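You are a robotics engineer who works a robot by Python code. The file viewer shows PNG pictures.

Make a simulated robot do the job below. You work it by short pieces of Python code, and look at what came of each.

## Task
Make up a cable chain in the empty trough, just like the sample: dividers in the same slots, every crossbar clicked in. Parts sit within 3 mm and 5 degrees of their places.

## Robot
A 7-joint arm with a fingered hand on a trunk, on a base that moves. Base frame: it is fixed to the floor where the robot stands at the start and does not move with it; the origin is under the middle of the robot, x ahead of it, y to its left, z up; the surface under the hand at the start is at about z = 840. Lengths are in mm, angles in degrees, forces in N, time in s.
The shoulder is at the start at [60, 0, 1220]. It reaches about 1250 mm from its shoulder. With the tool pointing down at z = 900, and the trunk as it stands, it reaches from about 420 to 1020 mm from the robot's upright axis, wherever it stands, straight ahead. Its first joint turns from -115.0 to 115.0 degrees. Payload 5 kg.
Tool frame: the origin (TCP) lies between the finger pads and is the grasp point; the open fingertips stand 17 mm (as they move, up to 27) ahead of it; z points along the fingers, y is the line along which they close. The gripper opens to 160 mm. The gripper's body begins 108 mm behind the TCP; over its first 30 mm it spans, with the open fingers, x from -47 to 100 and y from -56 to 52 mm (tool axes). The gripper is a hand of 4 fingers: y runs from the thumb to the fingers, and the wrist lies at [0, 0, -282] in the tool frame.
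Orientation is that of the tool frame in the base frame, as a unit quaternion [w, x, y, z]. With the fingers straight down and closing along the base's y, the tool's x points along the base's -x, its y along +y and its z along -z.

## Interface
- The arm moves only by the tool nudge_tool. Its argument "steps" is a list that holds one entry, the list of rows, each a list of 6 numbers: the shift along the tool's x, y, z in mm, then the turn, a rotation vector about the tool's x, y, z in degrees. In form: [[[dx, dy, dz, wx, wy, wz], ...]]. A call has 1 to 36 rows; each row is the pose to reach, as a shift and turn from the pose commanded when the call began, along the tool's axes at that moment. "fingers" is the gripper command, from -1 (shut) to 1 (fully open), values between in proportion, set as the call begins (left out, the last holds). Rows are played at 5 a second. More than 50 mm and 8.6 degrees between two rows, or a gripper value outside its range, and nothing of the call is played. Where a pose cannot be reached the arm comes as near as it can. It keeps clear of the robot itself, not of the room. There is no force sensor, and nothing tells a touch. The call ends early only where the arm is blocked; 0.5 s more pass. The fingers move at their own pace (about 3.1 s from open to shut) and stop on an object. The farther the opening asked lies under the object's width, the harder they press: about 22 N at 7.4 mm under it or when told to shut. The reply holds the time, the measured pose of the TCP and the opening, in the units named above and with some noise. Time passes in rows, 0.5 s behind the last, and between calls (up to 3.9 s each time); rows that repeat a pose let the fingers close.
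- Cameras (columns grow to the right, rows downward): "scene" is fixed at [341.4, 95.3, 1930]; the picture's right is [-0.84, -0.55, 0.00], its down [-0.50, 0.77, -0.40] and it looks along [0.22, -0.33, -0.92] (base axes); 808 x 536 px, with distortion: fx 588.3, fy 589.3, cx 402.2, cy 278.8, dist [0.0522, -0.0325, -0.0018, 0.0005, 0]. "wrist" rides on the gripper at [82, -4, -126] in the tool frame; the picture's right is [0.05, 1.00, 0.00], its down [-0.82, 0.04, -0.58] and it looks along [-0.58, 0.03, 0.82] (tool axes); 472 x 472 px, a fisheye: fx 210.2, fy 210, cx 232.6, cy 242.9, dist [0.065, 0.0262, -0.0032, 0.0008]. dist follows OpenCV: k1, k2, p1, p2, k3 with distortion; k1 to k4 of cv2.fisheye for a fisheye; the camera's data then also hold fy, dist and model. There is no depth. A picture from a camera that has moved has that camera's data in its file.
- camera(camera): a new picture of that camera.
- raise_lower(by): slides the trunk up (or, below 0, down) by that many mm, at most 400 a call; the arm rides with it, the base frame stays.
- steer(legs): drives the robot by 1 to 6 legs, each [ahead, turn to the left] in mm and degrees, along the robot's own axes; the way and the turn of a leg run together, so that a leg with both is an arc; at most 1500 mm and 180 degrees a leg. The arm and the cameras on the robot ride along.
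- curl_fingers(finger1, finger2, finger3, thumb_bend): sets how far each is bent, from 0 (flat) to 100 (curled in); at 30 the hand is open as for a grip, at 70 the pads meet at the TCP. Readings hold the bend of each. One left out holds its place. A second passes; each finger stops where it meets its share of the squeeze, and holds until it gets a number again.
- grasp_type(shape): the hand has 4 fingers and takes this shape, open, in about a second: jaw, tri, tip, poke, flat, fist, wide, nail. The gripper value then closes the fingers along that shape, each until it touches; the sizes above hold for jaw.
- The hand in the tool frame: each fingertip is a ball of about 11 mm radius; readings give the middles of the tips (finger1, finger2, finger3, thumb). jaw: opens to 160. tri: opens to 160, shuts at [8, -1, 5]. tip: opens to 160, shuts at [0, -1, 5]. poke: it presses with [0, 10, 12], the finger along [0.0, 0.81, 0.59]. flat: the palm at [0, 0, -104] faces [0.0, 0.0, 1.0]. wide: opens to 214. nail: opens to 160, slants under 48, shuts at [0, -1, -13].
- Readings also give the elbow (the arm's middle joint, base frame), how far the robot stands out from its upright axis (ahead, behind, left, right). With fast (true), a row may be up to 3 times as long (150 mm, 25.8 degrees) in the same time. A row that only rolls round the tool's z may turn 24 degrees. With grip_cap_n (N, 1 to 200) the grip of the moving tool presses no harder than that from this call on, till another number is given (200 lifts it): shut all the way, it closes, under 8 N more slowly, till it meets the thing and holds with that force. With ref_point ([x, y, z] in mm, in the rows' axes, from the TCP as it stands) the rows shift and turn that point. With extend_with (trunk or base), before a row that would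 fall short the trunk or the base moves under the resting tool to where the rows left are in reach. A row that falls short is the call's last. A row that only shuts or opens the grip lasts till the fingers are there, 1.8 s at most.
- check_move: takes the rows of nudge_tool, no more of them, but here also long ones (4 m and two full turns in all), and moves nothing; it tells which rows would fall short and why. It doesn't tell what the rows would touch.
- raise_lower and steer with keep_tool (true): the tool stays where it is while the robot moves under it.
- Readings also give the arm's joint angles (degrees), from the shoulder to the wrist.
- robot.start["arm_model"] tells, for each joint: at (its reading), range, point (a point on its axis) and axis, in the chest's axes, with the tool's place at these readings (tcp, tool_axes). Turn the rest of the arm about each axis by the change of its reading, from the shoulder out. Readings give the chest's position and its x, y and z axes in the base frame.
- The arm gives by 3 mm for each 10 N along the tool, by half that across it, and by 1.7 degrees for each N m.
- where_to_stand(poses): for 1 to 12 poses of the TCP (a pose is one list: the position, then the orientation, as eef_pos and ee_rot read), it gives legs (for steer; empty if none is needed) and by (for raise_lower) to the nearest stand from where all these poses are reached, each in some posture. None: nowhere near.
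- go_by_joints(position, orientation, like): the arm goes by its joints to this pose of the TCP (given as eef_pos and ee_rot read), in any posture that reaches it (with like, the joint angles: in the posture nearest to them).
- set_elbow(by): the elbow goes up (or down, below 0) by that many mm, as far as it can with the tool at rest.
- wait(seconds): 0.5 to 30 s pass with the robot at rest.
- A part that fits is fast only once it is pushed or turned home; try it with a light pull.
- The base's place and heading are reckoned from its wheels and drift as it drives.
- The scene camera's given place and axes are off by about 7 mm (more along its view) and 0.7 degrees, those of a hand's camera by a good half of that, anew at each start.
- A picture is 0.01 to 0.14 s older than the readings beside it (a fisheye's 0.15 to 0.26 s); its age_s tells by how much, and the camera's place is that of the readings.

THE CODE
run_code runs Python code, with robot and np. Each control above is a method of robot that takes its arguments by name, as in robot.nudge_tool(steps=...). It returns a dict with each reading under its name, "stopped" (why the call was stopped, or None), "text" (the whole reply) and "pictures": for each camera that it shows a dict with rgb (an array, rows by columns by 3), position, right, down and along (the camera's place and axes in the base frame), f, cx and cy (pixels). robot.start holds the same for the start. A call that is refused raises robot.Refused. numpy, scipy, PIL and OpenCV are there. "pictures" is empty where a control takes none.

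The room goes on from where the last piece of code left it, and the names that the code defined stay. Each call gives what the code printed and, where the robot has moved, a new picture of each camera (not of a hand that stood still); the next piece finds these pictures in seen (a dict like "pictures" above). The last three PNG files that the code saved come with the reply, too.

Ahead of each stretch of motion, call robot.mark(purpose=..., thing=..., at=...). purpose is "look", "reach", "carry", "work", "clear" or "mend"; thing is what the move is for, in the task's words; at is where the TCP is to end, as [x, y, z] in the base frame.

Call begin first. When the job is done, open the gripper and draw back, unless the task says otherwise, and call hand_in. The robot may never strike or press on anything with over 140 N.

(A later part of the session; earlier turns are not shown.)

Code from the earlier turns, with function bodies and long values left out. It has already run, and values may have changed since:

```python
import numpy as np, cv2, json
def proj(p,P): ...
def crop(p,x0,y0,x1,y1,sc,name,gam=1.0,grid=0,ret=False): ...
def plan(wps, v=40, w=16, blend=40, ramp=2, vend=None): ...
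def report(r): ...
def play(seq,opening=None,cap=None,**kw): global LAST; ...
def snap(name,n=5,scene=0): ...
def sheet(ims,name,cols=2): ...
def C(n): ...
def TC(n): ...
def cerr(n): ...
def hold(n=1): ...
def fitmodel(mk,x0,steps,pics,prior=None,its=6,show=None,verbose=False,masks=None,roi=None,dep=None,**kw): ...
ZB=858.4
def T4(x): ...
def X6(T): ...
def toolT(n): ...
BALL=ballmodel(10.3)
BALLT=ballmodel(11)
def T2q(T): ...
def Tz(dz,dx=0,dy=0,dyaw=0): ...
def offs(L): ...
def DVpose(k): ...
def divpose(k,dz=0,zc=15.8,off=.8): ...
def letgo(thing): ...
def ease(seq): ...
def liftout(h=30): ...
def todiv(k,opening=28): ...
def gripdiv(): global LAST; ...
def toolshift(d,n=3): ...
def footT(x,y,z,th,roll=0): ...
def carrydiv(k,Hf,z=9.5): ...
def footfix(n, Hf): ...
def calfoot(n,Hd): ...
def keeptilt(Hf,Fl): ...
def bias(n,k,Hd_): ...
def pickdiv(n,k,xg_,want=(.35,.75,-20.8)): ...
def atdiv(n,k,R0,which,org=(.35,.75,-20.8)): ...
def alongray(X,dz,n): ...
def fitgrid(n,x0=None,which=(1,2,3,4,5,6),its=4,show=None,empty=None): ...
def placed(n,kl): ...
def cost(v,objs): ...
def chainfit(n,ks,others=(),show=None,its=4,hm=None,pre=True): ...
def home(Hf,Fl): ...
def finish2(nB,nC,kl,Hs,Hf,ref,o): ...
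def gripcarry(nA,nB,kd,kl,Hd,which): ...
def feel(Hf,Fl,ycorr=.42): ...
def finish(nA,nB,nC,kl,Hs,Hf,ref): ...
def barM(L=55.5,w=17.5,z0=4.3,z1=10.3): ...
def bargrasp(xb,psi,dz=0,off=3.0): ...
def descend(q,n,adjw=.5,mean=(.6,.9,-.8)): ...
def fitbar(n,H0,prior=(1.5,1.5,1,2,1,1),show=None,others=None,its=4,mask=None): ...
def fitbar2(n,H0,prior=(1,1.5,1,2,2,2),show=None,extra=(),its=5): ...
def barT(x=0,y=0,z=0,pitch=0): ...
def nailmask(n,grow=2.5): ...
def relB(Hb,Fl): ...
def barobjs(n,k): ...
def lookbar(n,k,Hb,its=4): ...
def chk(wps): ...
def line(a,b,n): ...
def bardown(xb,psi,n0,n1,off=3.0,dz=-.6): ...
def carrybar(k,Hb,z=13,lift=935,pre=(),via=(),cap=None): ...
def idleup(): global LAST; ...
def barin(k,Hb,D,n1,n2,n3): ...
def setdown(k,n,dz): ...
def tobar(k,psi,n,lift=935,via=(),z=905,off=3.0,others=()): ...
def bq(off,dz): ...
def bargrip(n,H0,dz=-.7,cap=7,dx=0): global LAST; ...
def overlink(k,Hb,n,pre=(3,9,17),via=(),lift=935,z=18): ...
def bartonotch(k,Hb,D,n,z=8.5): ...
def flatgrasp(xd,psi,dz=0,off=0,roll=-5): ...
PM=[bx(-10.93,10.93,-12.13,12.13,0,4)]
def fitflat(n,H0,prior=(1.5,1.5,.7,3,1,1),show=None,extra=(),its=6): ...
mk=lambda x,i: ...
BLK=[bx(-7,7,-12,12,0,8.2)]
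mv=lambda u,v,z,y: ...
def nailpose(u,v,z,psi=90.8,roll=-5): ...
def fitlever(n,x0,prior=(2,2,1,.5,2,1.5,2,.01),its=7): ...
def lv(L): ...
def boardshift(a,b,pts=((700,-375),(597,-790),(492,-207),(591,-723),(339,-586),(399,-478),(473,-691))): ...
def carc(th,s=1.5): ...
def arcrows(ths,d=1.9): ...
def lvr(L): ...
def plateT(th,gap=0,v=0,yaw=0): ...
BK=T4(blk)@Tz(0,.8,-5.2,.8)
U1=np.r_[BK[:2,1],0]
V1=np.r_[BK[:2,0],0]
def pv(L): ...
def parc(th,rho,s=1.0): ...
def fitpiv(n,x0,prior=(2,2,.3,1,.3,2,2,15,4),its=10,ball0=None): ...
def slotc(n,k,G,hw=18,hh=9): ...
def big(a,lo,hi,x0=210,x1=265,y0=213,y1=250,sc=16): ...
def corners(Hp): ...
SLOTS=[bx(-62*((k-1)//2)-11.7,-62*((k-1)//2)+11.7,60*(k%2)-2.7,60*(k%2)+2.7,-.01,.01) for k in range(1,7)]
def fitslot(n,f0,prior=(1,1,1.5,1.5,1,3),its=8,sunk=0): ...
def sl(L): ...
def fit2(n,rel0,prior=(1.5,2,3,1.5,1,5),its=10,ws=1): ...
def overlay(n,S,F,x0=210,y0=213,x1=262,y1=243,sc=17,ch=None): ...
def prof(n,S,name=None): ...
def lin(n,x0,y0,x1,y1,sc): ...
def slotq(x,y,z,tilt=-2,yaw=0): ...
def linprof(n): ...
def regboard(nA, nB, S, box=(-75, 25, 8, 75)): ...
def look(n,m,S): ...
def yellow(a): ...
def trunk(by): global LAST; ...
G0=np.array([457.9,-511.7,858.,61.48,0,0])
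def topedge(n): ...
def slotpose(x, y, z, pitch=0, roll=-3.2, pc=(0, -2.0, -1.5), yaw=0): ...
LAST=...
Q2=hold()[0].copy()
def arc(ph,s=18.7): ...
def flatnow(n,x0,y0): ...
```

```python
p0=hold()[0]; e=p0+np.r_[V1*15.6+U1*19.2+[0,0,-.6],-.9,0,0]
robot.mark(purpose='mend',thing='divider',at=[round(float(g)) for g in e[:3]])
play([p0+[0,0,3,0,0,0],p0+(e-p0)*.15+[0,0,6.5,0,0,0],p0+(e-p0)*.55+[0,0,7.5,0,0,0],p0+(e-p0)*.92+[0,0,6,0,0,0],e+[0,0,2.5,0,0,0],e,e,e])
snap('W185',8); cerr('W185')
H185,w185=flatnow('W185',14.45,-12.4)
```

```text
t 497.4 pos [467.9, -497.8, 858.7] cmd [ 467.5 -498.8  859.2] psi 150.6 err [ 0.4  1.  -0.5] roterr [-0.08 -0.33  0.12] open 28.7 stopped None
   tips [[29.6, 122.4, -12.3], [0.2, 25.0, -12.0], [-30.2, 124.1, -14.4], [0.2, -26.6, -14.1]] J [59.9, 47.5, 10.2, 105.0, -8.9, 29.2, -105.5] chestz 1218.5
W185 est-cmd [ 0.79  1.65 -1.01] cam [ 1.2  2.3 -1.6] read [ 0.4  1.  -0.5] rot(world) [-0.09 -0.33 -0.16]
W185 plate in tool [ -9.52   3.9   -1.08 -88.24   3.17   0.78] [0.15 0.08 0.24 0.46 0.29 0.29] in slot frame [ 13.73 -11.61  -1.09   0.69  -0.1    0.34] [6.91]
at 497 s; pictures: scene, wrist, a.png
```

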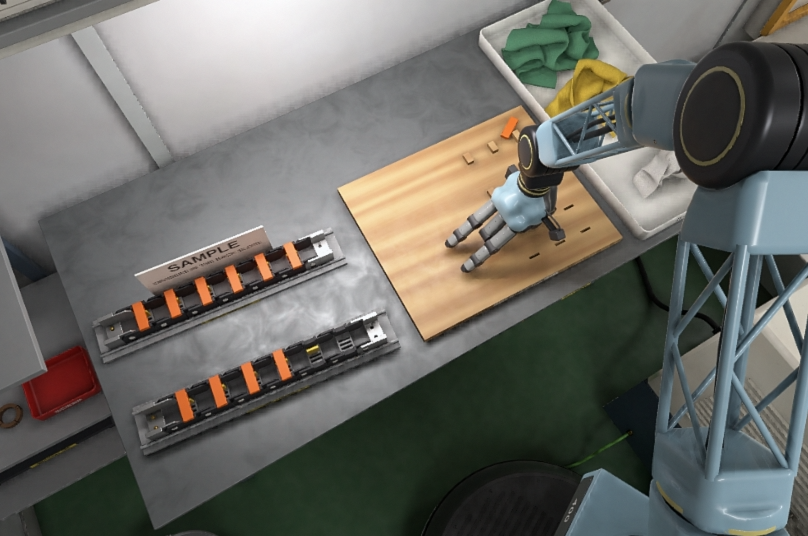

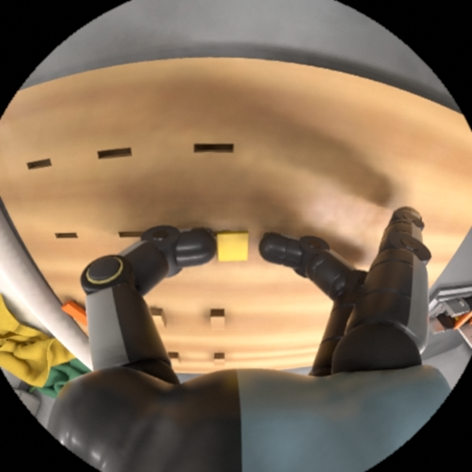

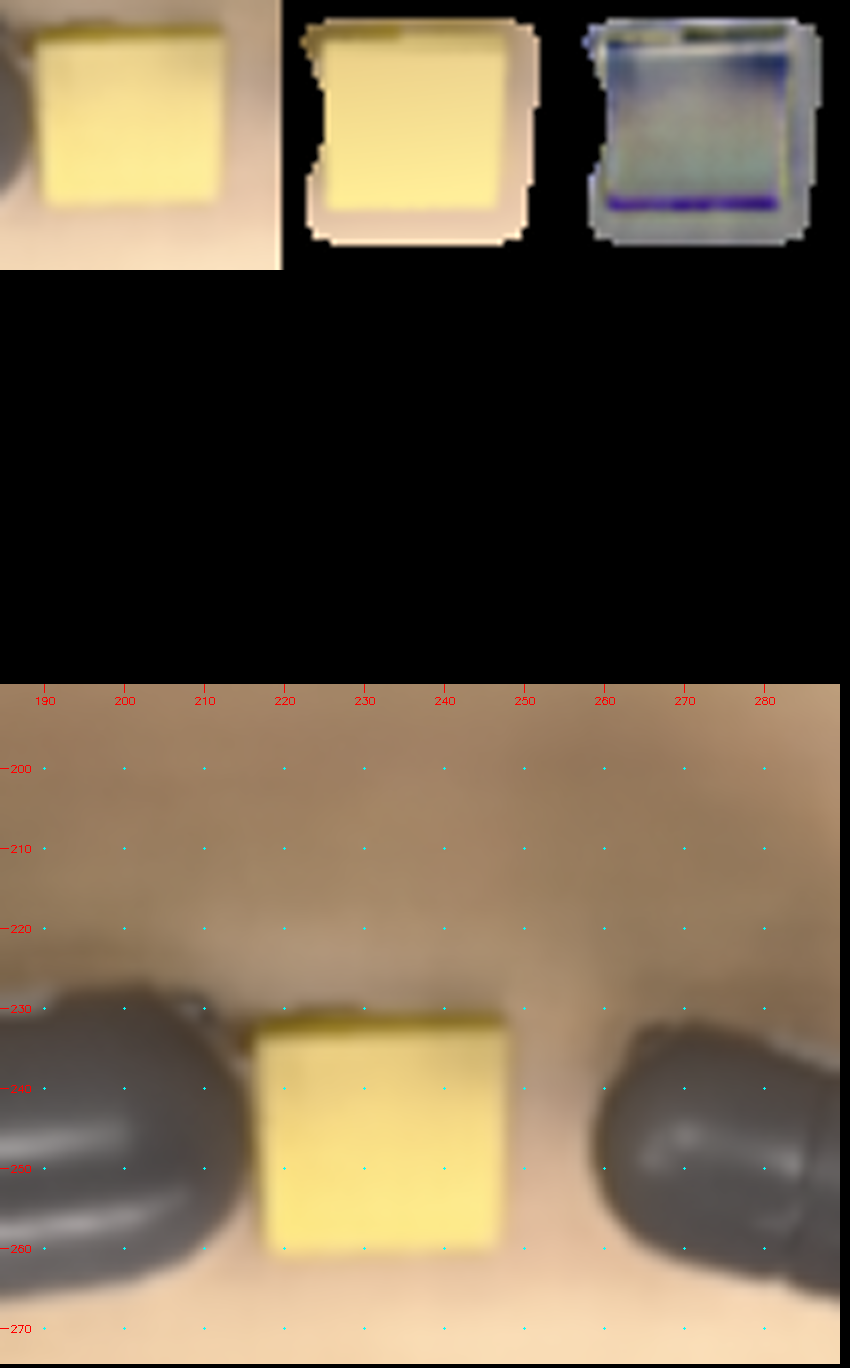

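```python
p0=hold()[0]; e=p0+np.r_[V1*-1.6+U1*.7+[0,0,-1.4],1.3,0,0]
play([p0+(e-p0)*np.array([.7,.7,.2,.7,0,0]),p0+(e-p0)*np.array([1,1,.7,1,0,0]),e,e])
play(hold(2),opening=0,cap=5); print(LAST['bend'])
LAST=robot.curl_fingers(finger1=0,finger3=0); report(LAST); print(LAST['bend'])
snap('W186',8); cerr('W186')
sheet([crop(C(n),185,200,290,275,8,None,gam=.7,ret=True,grid=10) for n in ('W186','W158')],'a.png',2)
```

```text
t 498.3 pos [466.8, -499.0, 859.4] cmd [ 466.1 -499.9  857.8] psi 151.9 err [0.7 0.9 1.6] roterr [ 0.06 -0.28  0.  ] open 28.7 stopped None
   tips [[29.6, 122.4, -12.3], [0.2, 25.0, -12.0], [-30.2, 124.1, -14.4], [0.2, -26.6, -14.1]] J [60.2, 47.6, 10.4, 105.1, -9.5, 29.2, -106.5] chestz 1218.5
t 500.0 pos [466.5, -498.7, 859.2] cmd [ 466.1 -499.9  857.8] psi 151.9 err [0.4 1.2 1.4] roterr [-0.08 -0.37  0.25] open 13.4 stopped None
   tips [[29.3, 110.7, -4.7], [-0.5, 15.8, -10.7], [-29.8, 110.2, -3.8], [-0.1, -22.2, -14.3]] J [60.2, 47.6, 10.4, 105.1, -9.4, 29.3, -106.5] chestz 1218.5
[13.0, 72.0, 14.0, 56.0]
t 501.2 pos [466.7, -498.8, 859.3] cmd [ 466.1 -499.9  857.8] psi 151.9 err [0.6 1.1 1.5] roterr [ 0.23 -0.09  0.12] open 131.1 stopped None
   tips [[30.1, 121.3, -11.8], [-0.5, 15.8, -10.7], [-29.8, 117.7, -9.6], [-0.1, -22.2, -14.3]] J [60.0, 47.6, 10.3, 105.0, -9.5, 29.5, -106.3] chestz 1218.5
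[5.0, 72.0, 8.0, 56.0]
W186 est-cmd [0.8  1.6  0.59] cam [ 1.   2.1 -0.3] read [0.6 1.1 1.5] rot(world) [-0.25 -0.02 -0.17]
at 501 s; pictures: scene, wrist, a.png
```

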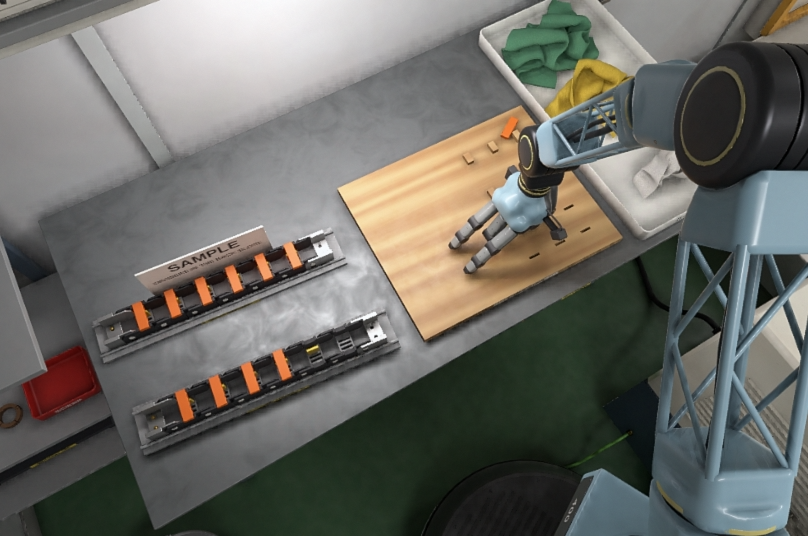

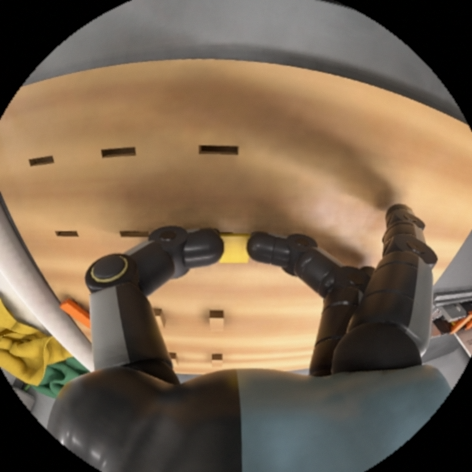

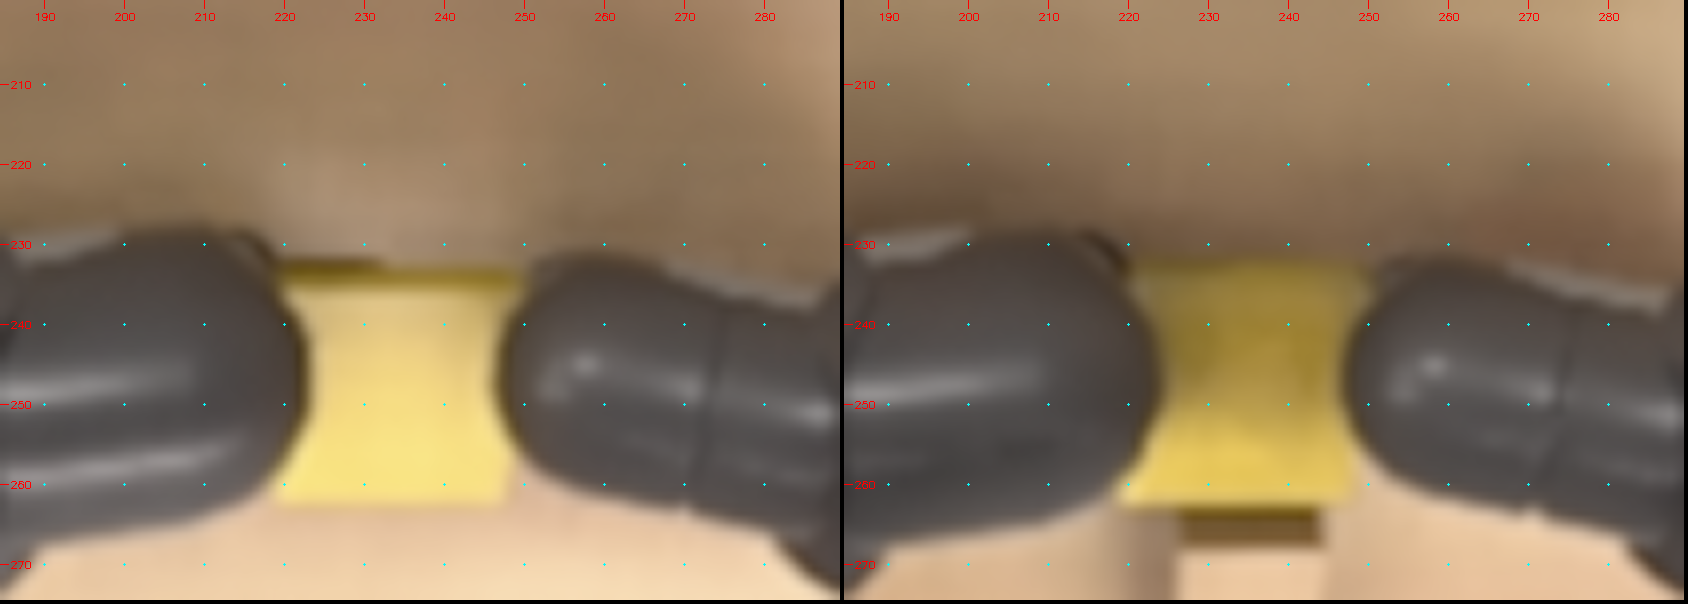

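```python
print(np.linalg.inv(T4(G0))@BK@[0,12,0,1])
def bp(u,z,pitch=25,x=-.3):
    q=slotpose(x,-88.2+u,z,pitch,-3.2,pc=(0,-2.6,0))-np.array([.7,1.4,-.5,0,0,0]); return q
p0=hold()[0]; e=bp(24.5,10.3)
robot.mark(purpose='mend',thing='divider',at=[round(float(g)) for g in bp(-3,17.5)[:3]])
play([p0+[0,0,3,0,0,0]]+ease(plan([p0+np.r_[-U1*6+[0,0,15],0,4,0],e+np.r_[U1*12+[0,0,6],0,-2,0],e],v=15,blend=[6,8],ramp=2))[1:])
snap('W187',8); cerr('W187')
def fitblk(n,Hp0,prior=(1.5,1,1,2,1,8),ball0=(-16,11.5,21.3,14.3)):
    Ti=np.linalg.inv(toolT(n)); p=TC(n); sh=[]
    far=[SLOTS[i] for i in (1,3,5)]; g0=X6(Ti@T4(G0))
    def mk(x,i): return [(BLK,X6(Ti@BK@Tz(0,x[6],x[7]))),(PM,x[:6]),(BALL,np.r_[0,x[8:10],0,0,0]),(BALLT,np.r_[0,x[10:12],0,0,0])]
    m=nailmask(n,1.5); mb=np.zeros((472,472),np.uint8); cv2.fillConvexPoly(mb,np.round(proj(p,np.array([[30,-12,12],[30,17,12],[-40,17,12],[-40,-12,12.]]))).astype(np.int32),1); m=m&(mb==0)
    x,sd,rms=fitmodel(mk,np.r_[Hp0,0,0,ball0],[.4,.3,.5,1,1.5,2,.4,.4,.3,.5,.3,.5],[p],prior=list(prior)+[1.5,1.5,1,1,1,1],its=10,show=sh,sig=.75,masks=[m],roi=lambda x,i:mk(x,i)[:2])
    Bk=Ti@BK@Tz(0,x[6],x[7]); D=np.linalg.inv(Bk@Tz(0,0,12))@T4(x[:6])
    print(n,'plate in tool',x[:6].round(2),sd[:6].round(2),'block shift',x[6:8].round(2),rms)
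    print('  rel. face',X6(D).round(2),'foot lower',(D@[0,-12.13,0,1])[:3].round(1),'upper',(D@[0,-12.13,4,1])[:3].round(1),'tcp',(np.linalg.inv(Bk@Tz(0,0,12))[:3,3]).round(1))
    sheet(sh+[crop(C(n),185,200,290,290,7,None,gam=.7,ret=True,grid=10)],'a.png',1); return x[:6]
H187=fitblk('W187',[-9.9,2.8,0,-90,3.2,0])
```

```text
[ -0.33379023 -88.16883139   0.4          1.        ]
t 503.4 pos [514.1, -540.3, 867.8] cmd [ 514.3 -541.5  869.1] psi 151.5 err [-0.2  1.2 -1.3] roterr [-0.32 -0.27 -0.13] open 132.0 stopped None
   tips [[29.5, 122.2, -12.4], [0.4, 14.9, -10.3], [-29.8, 117.7, -9.6], [-0.1, -22.2, -14.3]] J [51.6, 62.3, 6.3, 72.0, -10.8, 71.0, -102.5] chestz 1218.4
W187 est-cmd [ 0.6   1.81 -1.29] cam [ 1.4  2.4 -1.3] read [-0.2  1.2 -1.3] rot(world) [ 0.11 -0.4  -0.06]
W187 plate in tool [ -9.81   2.89  -0.54 -89.88   3.39  -0.33] [0.41 0.18 0.54 0.65 0.82 0.58] block shift [0.63 0.19] [5.92]
  rel. face [-0.51 15.88  4.69  0.01 -0.16 24.37] foot lower [-0.5  4.8 -0.3] upper [-0.5  3.2  3.3] tcp [ 2.4 24.5  9.4]
at 503 s; pictures: scene, wrist, a.png
```

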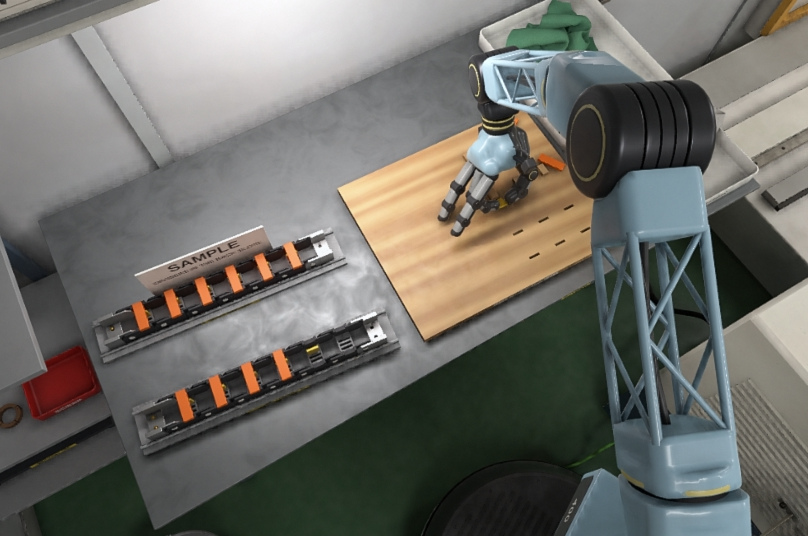

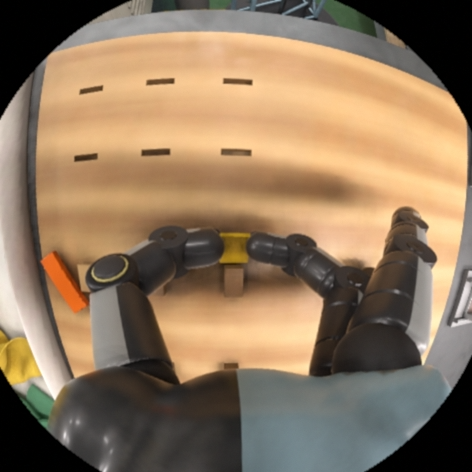

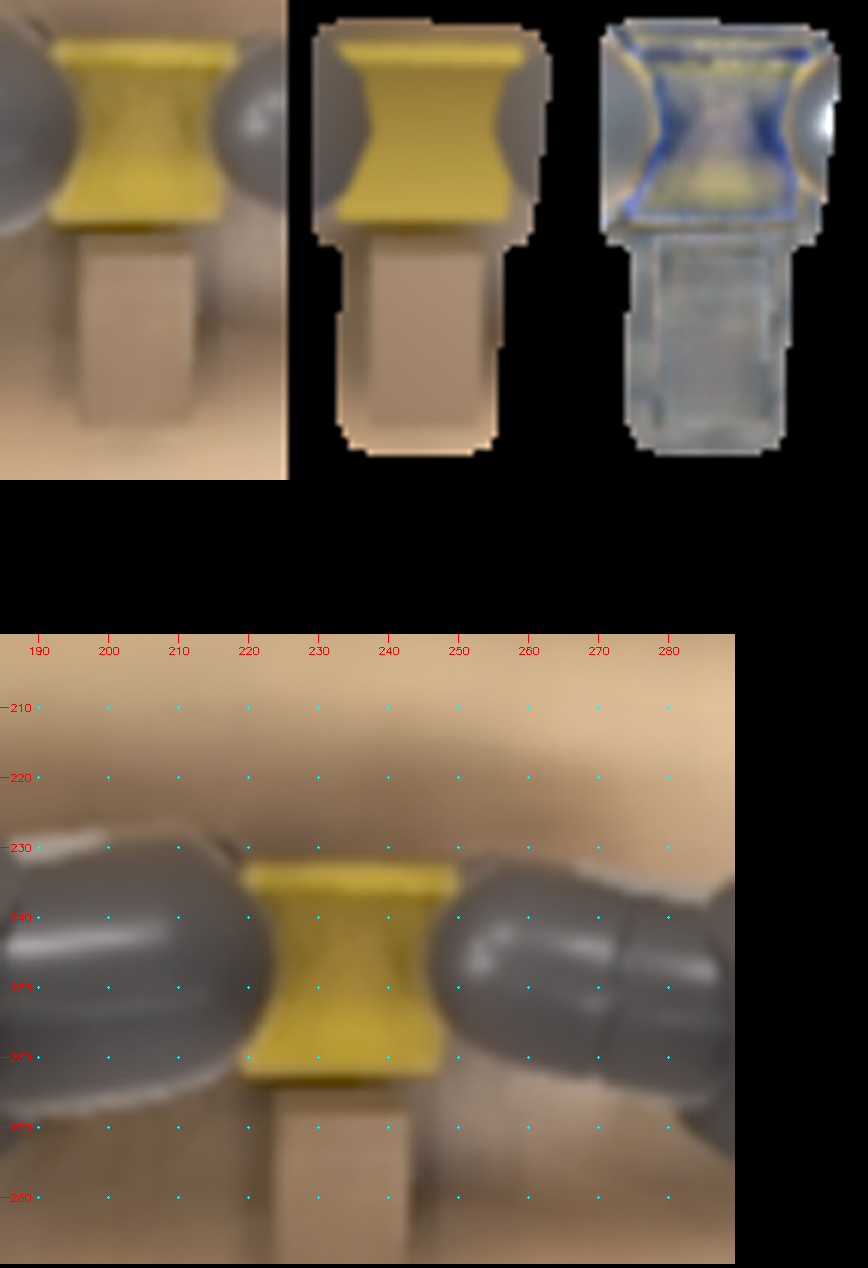

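```python
Q3=hold()[0].copy()
def pw(L,u0=24.5,z0=9.4): return [Q3+np.r_[U1*(u-u0)+[0,0,z-z0],0,0,0] for u,z in L]
play(pw([(22,10.0),(20.3,10.8),(19,13),(17.2,15.7),(14.5,17.6),(13.5,18),(13.5,18)]))
snap('W188',8); cerr('W188')
def guess(th,px=0,pz=1.5,a=4.2):
    # plate turned by th about the nail line
    return X6(T4(np.array([px,2.9,pz,-90,3.3,0.]))@T4(np.array([0,0,0,0,0,th]))@Tz(-2,0,a-12.13))
H188=fitblk('W188',guess(33,0))
```

```text
t 505.0 pos [525.9, -545.7, 877.0] cmd [ 524.  -546.8  877.7] psi 151.5 err [ 1.9  1.1 -0.7] roterr [-0.3  -0.26 -0.23] open 132.1 stopped None
   tips [[29.5, 122.2, -12.4], [0.1, 16.3, -11.3], [-29.8, 117.7, -9.6], [-0.1, -22.2, -14.3]] J [51.3, 62.7, 6.5, 69.6, -10.6, 73.0, -102.5] chestz 1218.5
W188 est-cmd [ 1.67  2.21 -0.24] cam [1.4 3.4 0.2] read [ 1.9  1.1 -0.7] rot(world) [ 0.09 -0.4  -0.02]
W188 plate in tool [ -4.15   3.38  -4.96 -90.46   3.1   34.98] [0.56 0.27 0.62 0.77 0.92 1.66] block shift [ 1.66 -2.16] [4.74]
  rel. face [-0.88 13.47 12.67 -0.59 -0.17 59.7 ] foot lower [-0.9  7.3  2.2] upper [-1.   3.9  4.2] tcp [ 2.2 15.1 19.1]
at 505 s; pictures: scene, wrist, a.png
```

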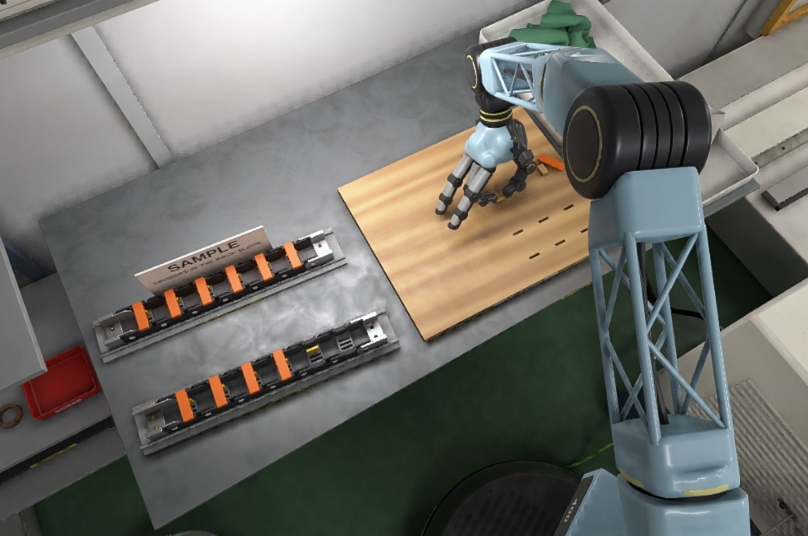

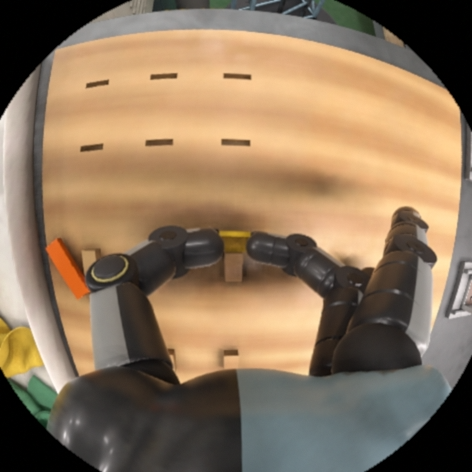

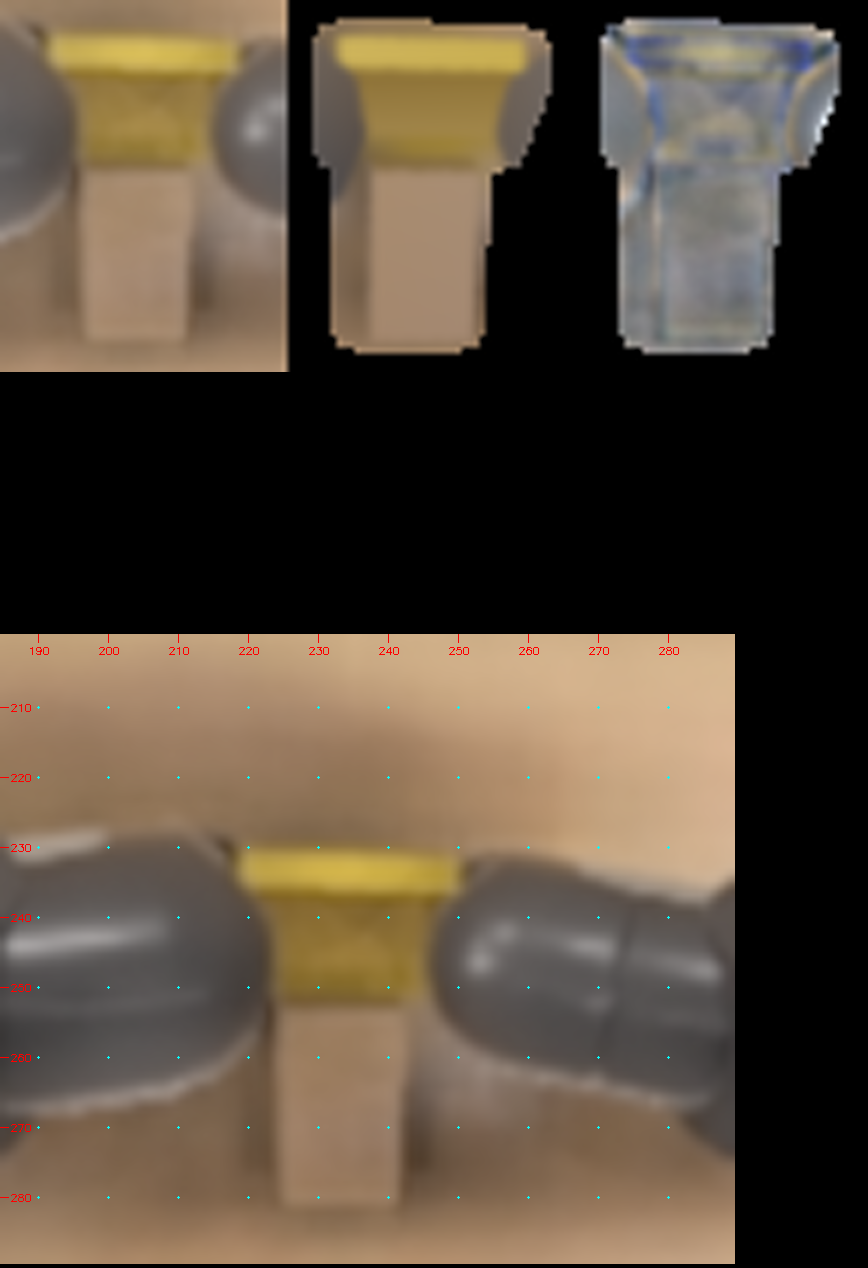

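```python
Q3=hold()[0].copy()
play(pw([(13,18.3),(10.5,17.9),(7.5,17.6),(4.5,17.4),(2,17.3),(1,17.3),(1,17.3)],14.7,18.7))
snap('W189',10); cerr('W189')
g=fitgrid('W189',which=(),empty=[1,2,3,4,5,6]); print('tcp in slot frame',np.linalg.inv(T4(g))[:3,3].round(2)+[0,88.2,0])
sheet([crop(C(n),195,210,280,275,10,None,gam=.7,ret=True,grid=10) for n in ('W189','W188')],'a.png',2)
```

```text
t 506.4 pos [536.4, -551.1, 876.3] cmd [ 536.  -553.3  876.3] psi 151.5 err [ 0.4  2.2 -0. ] roterr [-0.24 -0.41 -0.11] open 132.1 stopped None
   tips [[29.5, 122.2, -12.4], [0.1, 16.3, -11.3], [-29.8, 117.7, -9.6], [-0.1, -22.2, -14.3]] J [50.9, 64.1, 6.5, 66.7, -10.5, 74.5, -102.5] chestz 1218.4
W189 est-cmd [ 1.02  2.05 -0.26] cam [ 1.7  1.9 -0.5] read [ 0.4  2.2 -0. ] rot(world) [-0.02 -0.4  -0.07]
W189 grid in tool [ 72.22   5.79 -53.08 -90.01   3.22 -24.65] [0.03 0.06 0.15 0.02 0.08 0.08] [5.29] world [ 458.58 -511.59  857.71   61.4    -0.15   -0.  ]
tcp in slot frame [ 2.81  0.32 18.34]
at 506 s; pictures: scene, wrist, a.png
```

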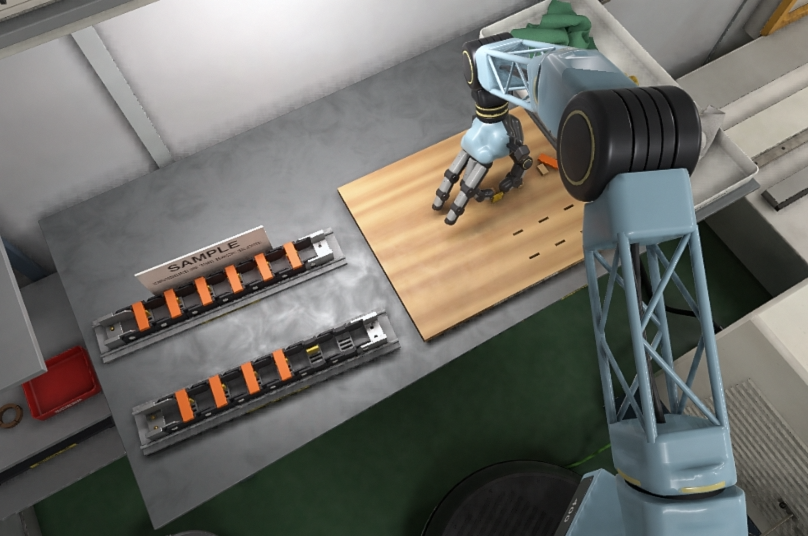

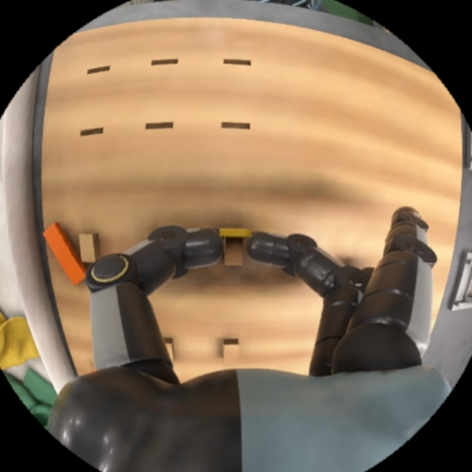

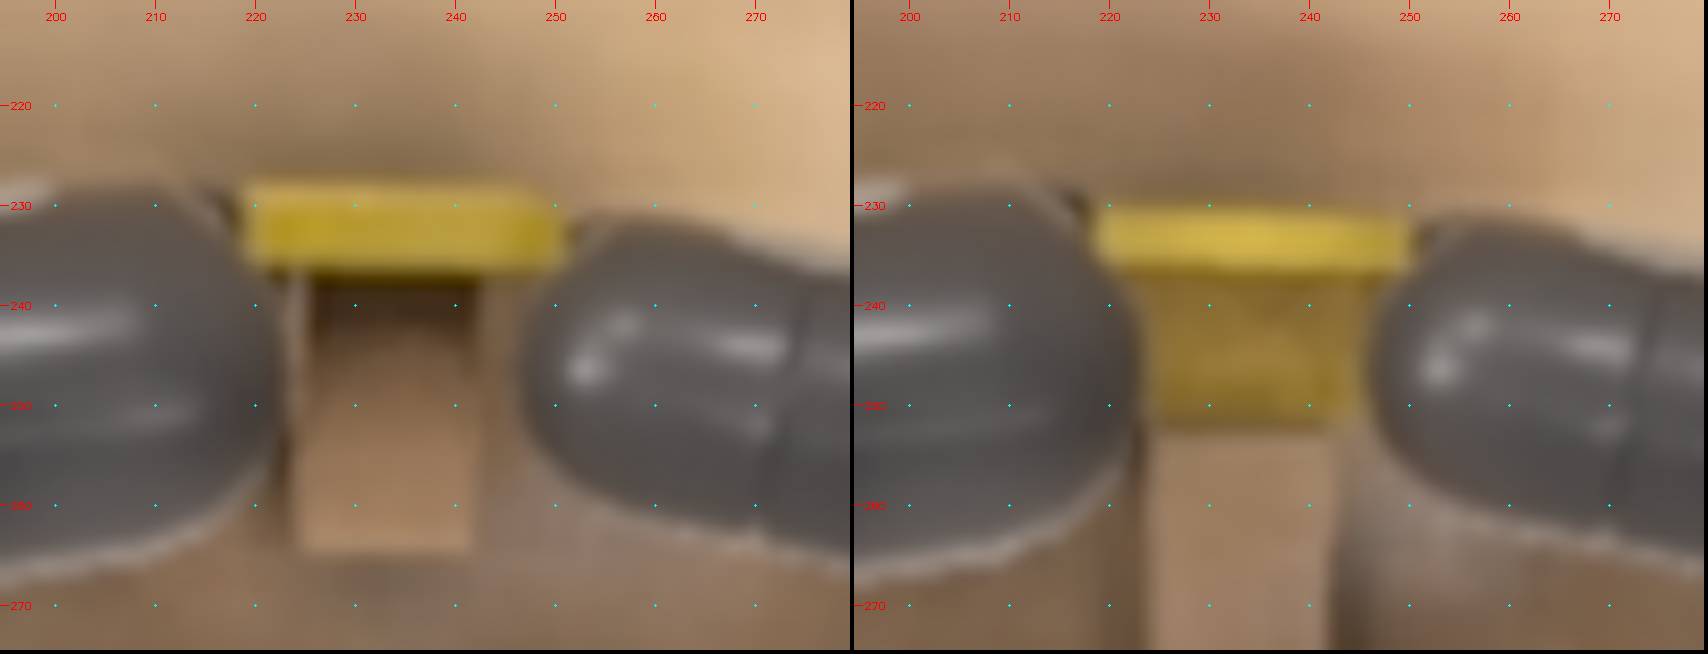

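```python
FT2=T4(g)@T4(np.array([-.4,-88.2+2.1,2.6,0,0,-1.]))
p=TC('W189'); print(X6(FT2).round(2),proj(p,(FT2@np.array([[-11,2,24.3,1],[11,2,24.3,1],[-11,-2,24.3,1],[-11,2,.7,1],[11,2,.7,1.]]).T).T[:,:3]).round(1).tolist())
q=T2q(T4(G0)@Tz(3.5,0,.3)@np.linalg.inv(FT2)); q[:3]-=np.array([.3,1.3,-.8]); print(q.round(2))
robot.mark(purpose='mend',thing='divider',at=[round(float(v)) for v in q[:3]-[0,0,7]])
p0=hold()[0]
play(ease(plan([p0+np.r_[U1*10+[0,0,7],0,0,0],q+np.r_[-U1*8+[0,0,7],0,0,0],q],v=18,blend=[6,8],ramp=3)))
snap('W190',14); cerr('W190')
G1=G0.copy(); G1[2]=ZB-.2
f190,S190,rel=fitslot('W190',X6(FT2),prior=(1,1,.7,1.5,1,3),its=10)
linprof('W190')
sheet([overlay('W190',S190,T4(f190)),lin('W190',210,213,262,243,17)],'b.png',2)
```

```text
[ -4.95   4.06 -14.85 -90.01   3.22 -25.65] [[218.5, 231.9], [250.6, 232.4], [218.5, 237.7], [218.7, 228.4], [246.2, 228.9]]
[ 460.67 -511.01  878.01  151.5    25.65   -3.23]
t 508.9 pos [461.9, -511.7, 877.1] cmd [ 460.7 -511.   878. ] psi 151.5 err [ 1.2 -0.7 -0.9] roterr [-0.07  0.01 -0.13] open 132.1 stopped None
   tips [[29.5, 122.2, -12.4], [0.1, 16.3, -11.3], [-29.8, 117.7, -9.6], [-0.1, -22.2, -14.3]] J [53.2, 56.7, 5.9, 83.7, -11.4, 65.8, -102.6] chestz 1218.5
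W190 est-cmd [ 0.59  1.04 -1.04] cam [-0.   2.8 -1.2] read [ 1.2 -0.7 -0.9] rot(world) [ 0.1  -0.09  0.02]
grid world [ 458.3  -511.45  858.21   61.45   -0.1    -0.24] [5.33]
W190 foot in tool [ -5.54   3.58 -14.88 -89.9    3.05 -30.21] [0.39 0.28 0.6  0.78 0.72 0.65] slot corr [-0.03  0.07] [3.78]
  foot in slot [ 0.04 -0.47  2.77  0.08 -0.23 -4.37]
W190 rows 221..236, cols 223-233 [143 134 126 124 112  99  74  62 107 202 249 252 251 241 186 104]
      cols 235-245         [143 134 124 118 106  96  77  61  94 182 227 232 229 221 185 122]
[[139 136 135 135 136 134 131 130 129 131]
 [136 132 131 131 132 131 129 128 128 128]
 [124 120 116 120 122 121 119 117 115 114]
 [116 111 108 110 111 108 105 105 101 101]
 [100 101 100  98  89  79  75  74  73  75]
 [ 68  71  75  80  75  66  59  60  60  63]
 [ 42  34  39  56  80  97  99 101 103 107]
 [ 43  26  18  38  95 157 180 187 190 198]
 [ 47  43  20  29  95 183 219 224 229 240]
 [ 38  42  28  31  91 183 223 226 232 243]
 [ 29  33  30  39  99 188 224 226 230 240]]
[[139 144 147 150 159 167 177 186 193 197 200]
 [130 136 141 145 151 160 169 181 189 191 197]
 [113 120 128 131 136 144 151 161 168 174 182]
 [101 108 114 121 125 130 138 146 154 161 171]
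 [ 82  88  96 105 113 119 129 138 144 153 163]
 [ 57  64  74  88 105 114 126 134 142 148 162]
 [ 77  83  94 108 123 127 132 136 140 149 162]
 [164 167 172 171 168 161 150 139 132 134 137]
 [216 213 210 201 190 183 169 139 110  96  87]
 [226 221 213 202 193 188 168 110  66  56  63]
 [223 216 207 198 192 188 163  93  48  47  56]]
at 509 s; pictures: scene, wrist, a.png, b.png
```

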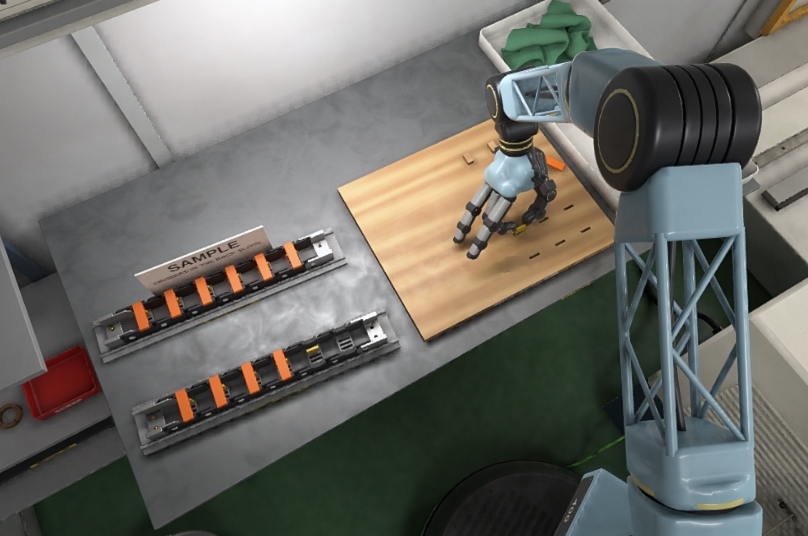

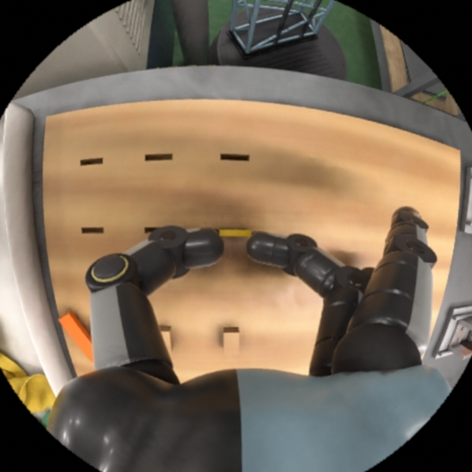

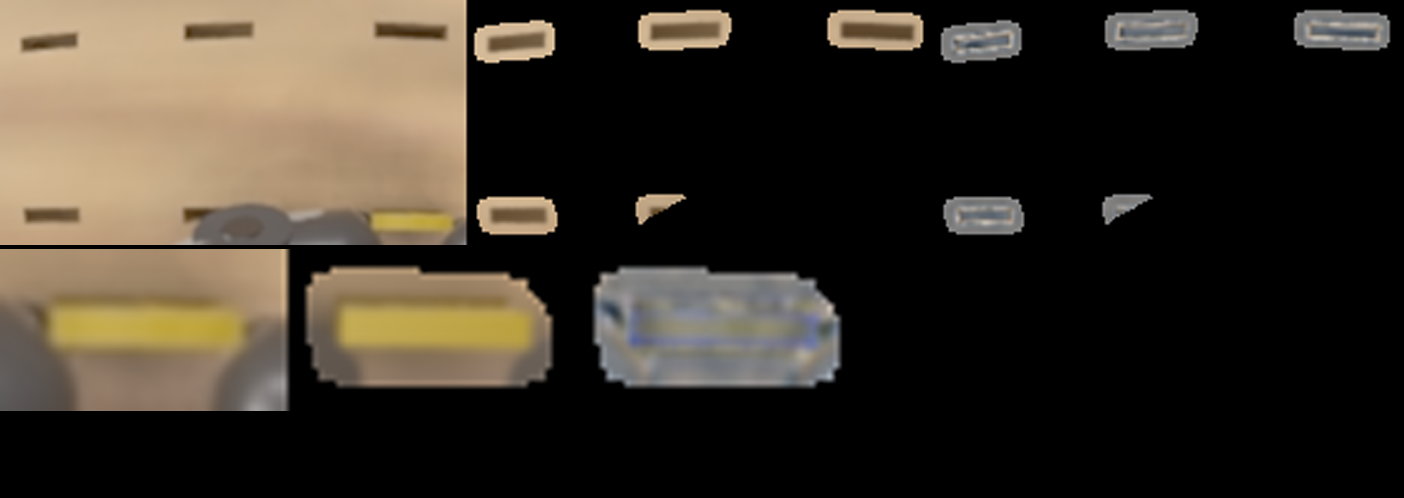

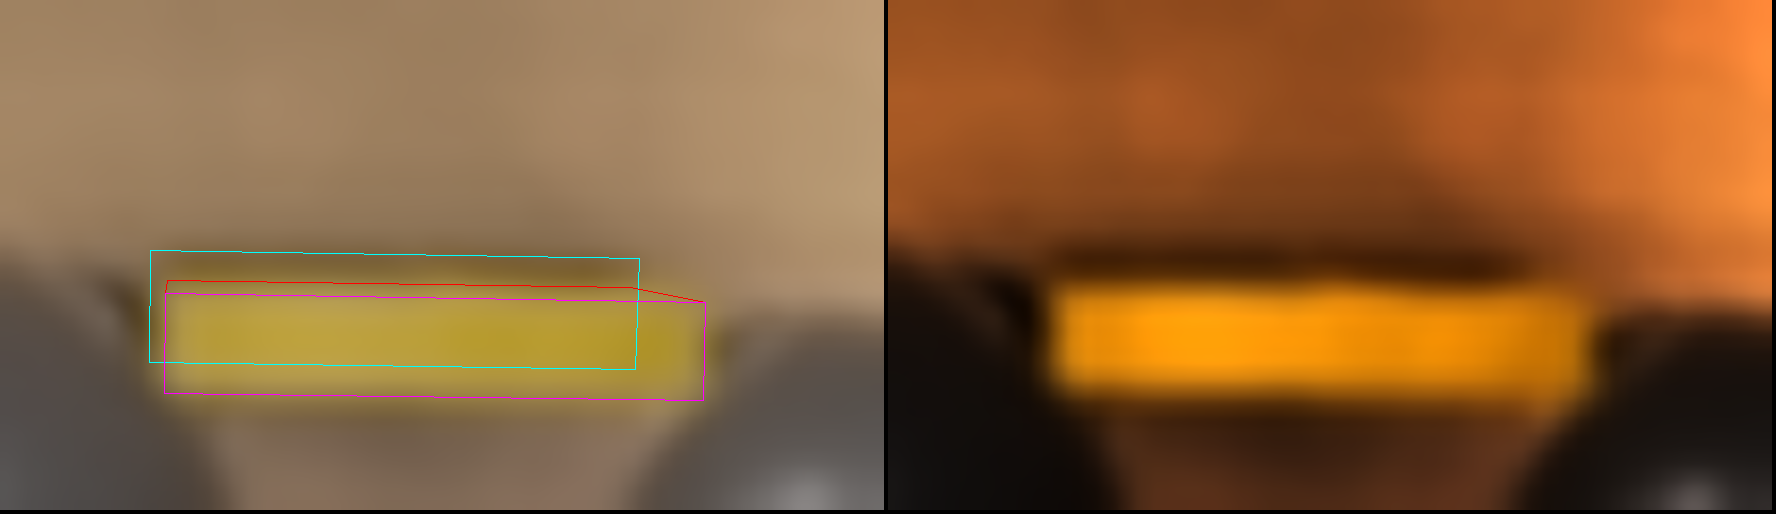

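```python
play(sl([(0,.45,-.8),(0,.65,-2),(0,.65,-3.3),(0,.65,-4.6),(0,.6,-5.8),(0,.6,-5.8),(0,.6,-5.8)]))
S191=look('W191','W190',S190)
```

```text
t 510.4 pos [460.6, -510.2, 870.1] cmd [ 460.1 -510.7  872.2] psi 151.5 err [ 0.5  0.5 -2.1] roterr [-0.07  0.01 -0.13] open 132.1 stopped None
   tips [[29.5, 122.2, -12.4], [0.1, 16.3, -11.3], [-29.8, 117.7, -9.6], [-0.1, -22.2, -14.3]] J [53.2, 57.1, 5.9, 83.7, -11.5, 65.3, -102.5] chestz 1218.5
W190 -> W191 hand moved by [ 0.29  0.61 -5.76  0.  ] rms 0.0185
[[217.93, 228.62], [247.63, 229.12]]
W191 rows 221..236, cols 223-233 [151 142 126 109  99  94  86  92 137 214 256 262 262 248 175  78]
      cols 235-245         [144 139 125 110 105 102  96  97 122 172 216 228 228 218 169  93]
[[139 138 137 136 135 135 132 132 132 133]
 [129 128 126 124 123 120 119 118 114 113]
 [121 120 118 116 114 112 111 108 105  99]
 [116 113 112 111 111 110 109 108 104  95]
 [ 99 100 101 104 107 107 107 106 103  95]
 [ 65  68  74  88  99 104 104 104 104 101]
 [ 40  32  38  63  96 120 126 128 135 139]
 [ 38  23  18  41 101 164 185 190 201 211]
 [ 42  37  18  30 100 188 221 227 236 249]
 [ 34  38  25  30  95 188 228 233 238 251]
 [ 27  30  27  37 100 191 230 235 238 249]]
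[[137 137 135 131 131 132 137 141 142 143 143]
 [117 121 119 118 118 120 124 129 132 132 130]
 [107 111 110 109 109 110 113 118 121 121 123]
 [105 105 103 103 104 107 111 113 115 118 121]
 [ 99  98  97  96 100 103 107 109 110 113 120]
 [ 98  97  95  93  95  99 104 105 107 112 119]
 [111 111 114 113 110 110 109 104 103 108 118]
 [149 151 157 155 149 140 127 108  94  94  98]
 [199 195 191 184 176 168 151 113  82  70  68]
 [217 210 199 190 182 175 155  99  56  51  62]
 [217 209 197 186 180 176 153  89  48  51  60]]
at 510 s; pictures: scene, wrist, b.png
```

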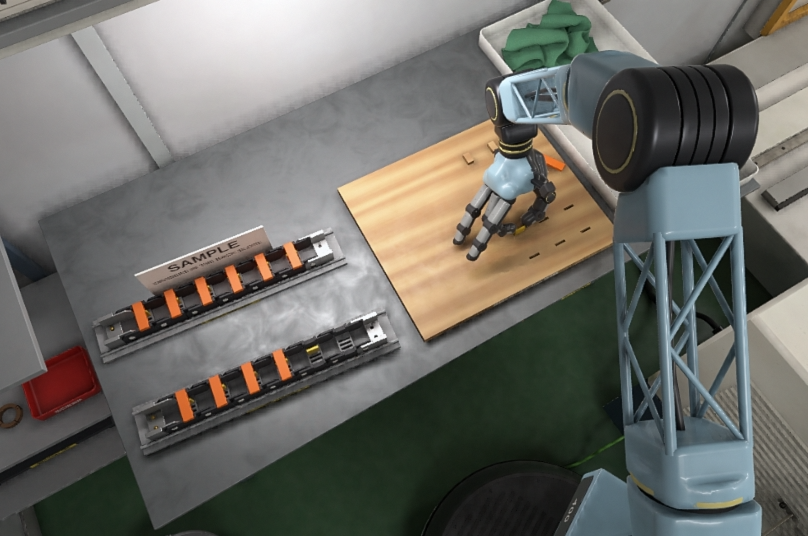

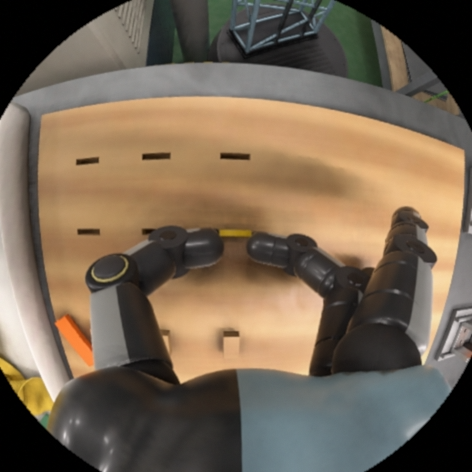

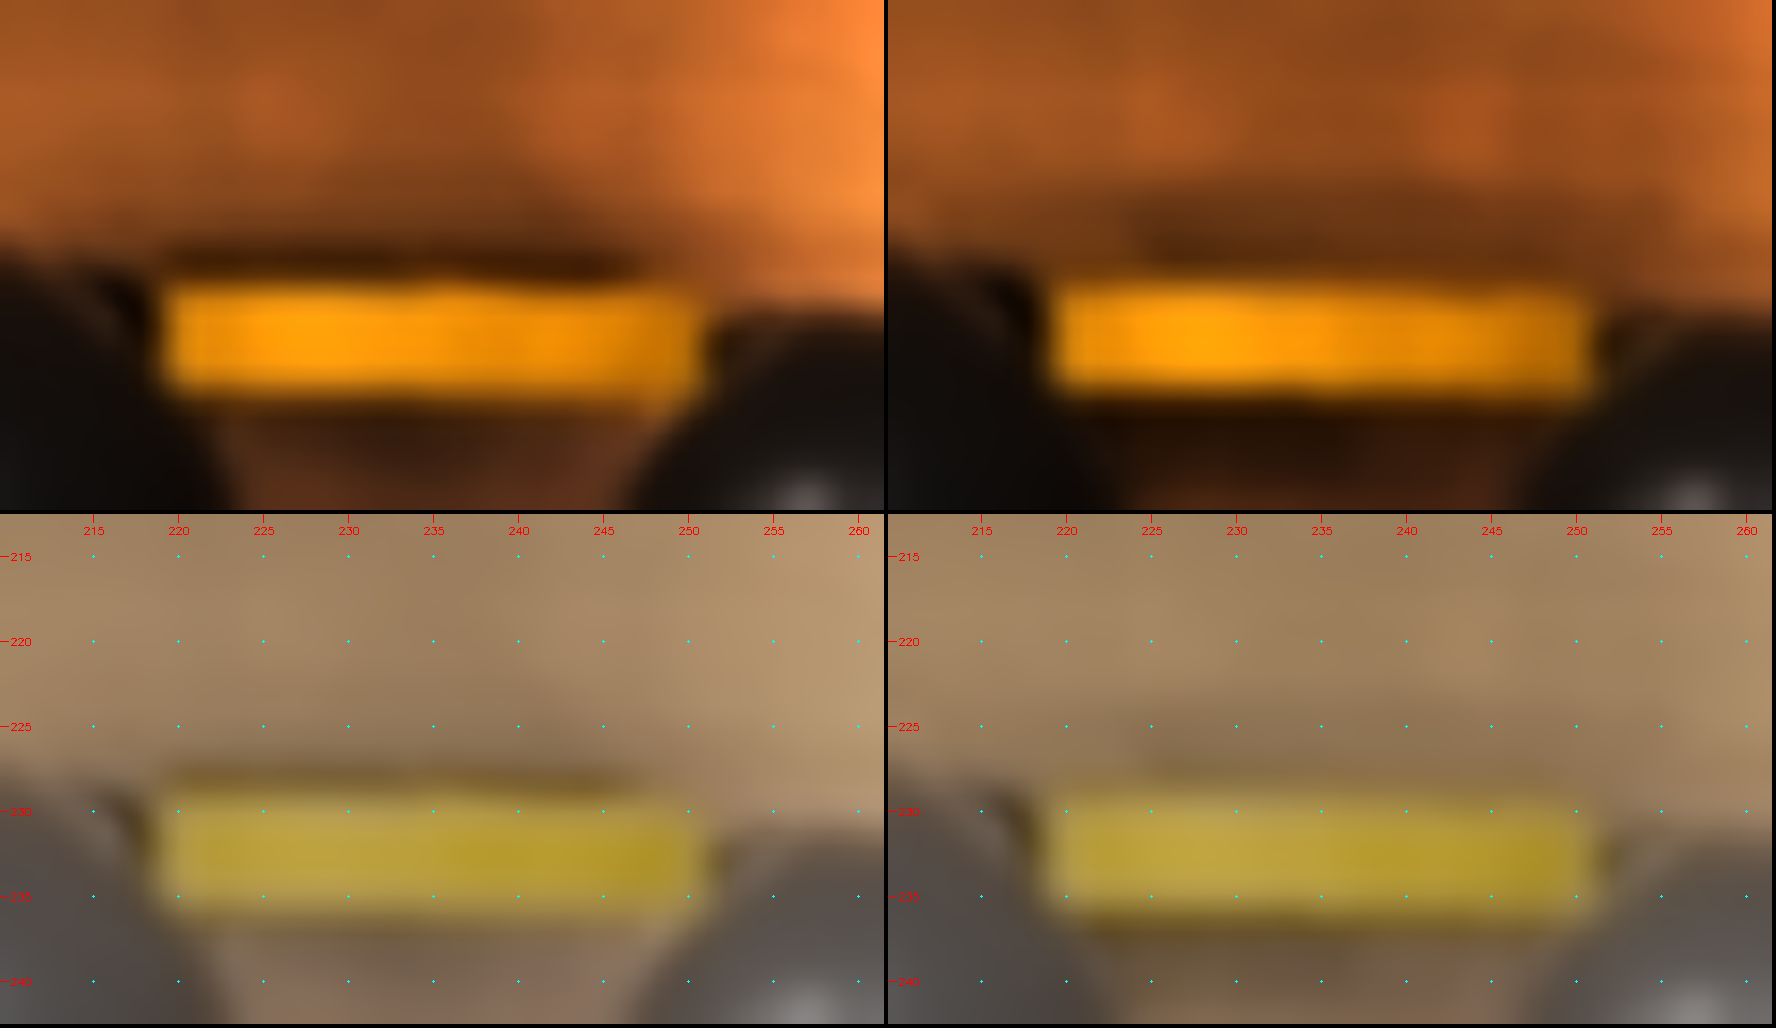

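```python
play(sl([(0,-.2,-.7),(0,-.4,-1.2),(0,-.4,-1.2)]))
robot.mark(purpose='clear',thing='divider',at=[457,-512,915])
play(hold(2),opening=28,cap=200)
snap('W192',10,scene=8)
sheet([crop(C('W192'),190,200,290,262,9,None,gam=.7,ret=True,grid=10),crop(C('SW192'),505,212,537,242,20,None,gam=.7,ret=True,grid=5)],'b.png',2)
```

```text
t 511.1 pos [460.7, -510.7, 869.9] cmd [ 460.5 -510.9  871. ] psi 151.5 err [ 0.2  0.2 -1.1] roterr [-0.07  0.01 -0.13] open 132.1 stopped None
   tips [[29.5, 122.2, -12.4], [0.1, 16.3, -11.3], [-29.8, 117.7, -9.6], [-0.1, -22.2, -14.3]] J [53.2, 57.2, 5.9, 83.6, -11.5, 65.3, -102.5] chestz 1218.5
t 512.7 pos [460.7, -510.7, 869.7] cmd [ 460.5 -510.9  871. ] psi 151.5 err [ 0.2  0.2 -1.3] roterr [-0.07  0.01 -0.13] open 27.8 stopped None
   tips [[29.5, 122.2, -12.4], [0.1, 25.1, -10.9], [-29.5, 125.0, -14.7], [-0.2, -26.5, -14.5]] J [53.2, 57.2, 5.9, 83.6, -11.5, 65.3, -102.5] chestz 1218.5
at 513 s; pictures: scene, wrist, b.png
```

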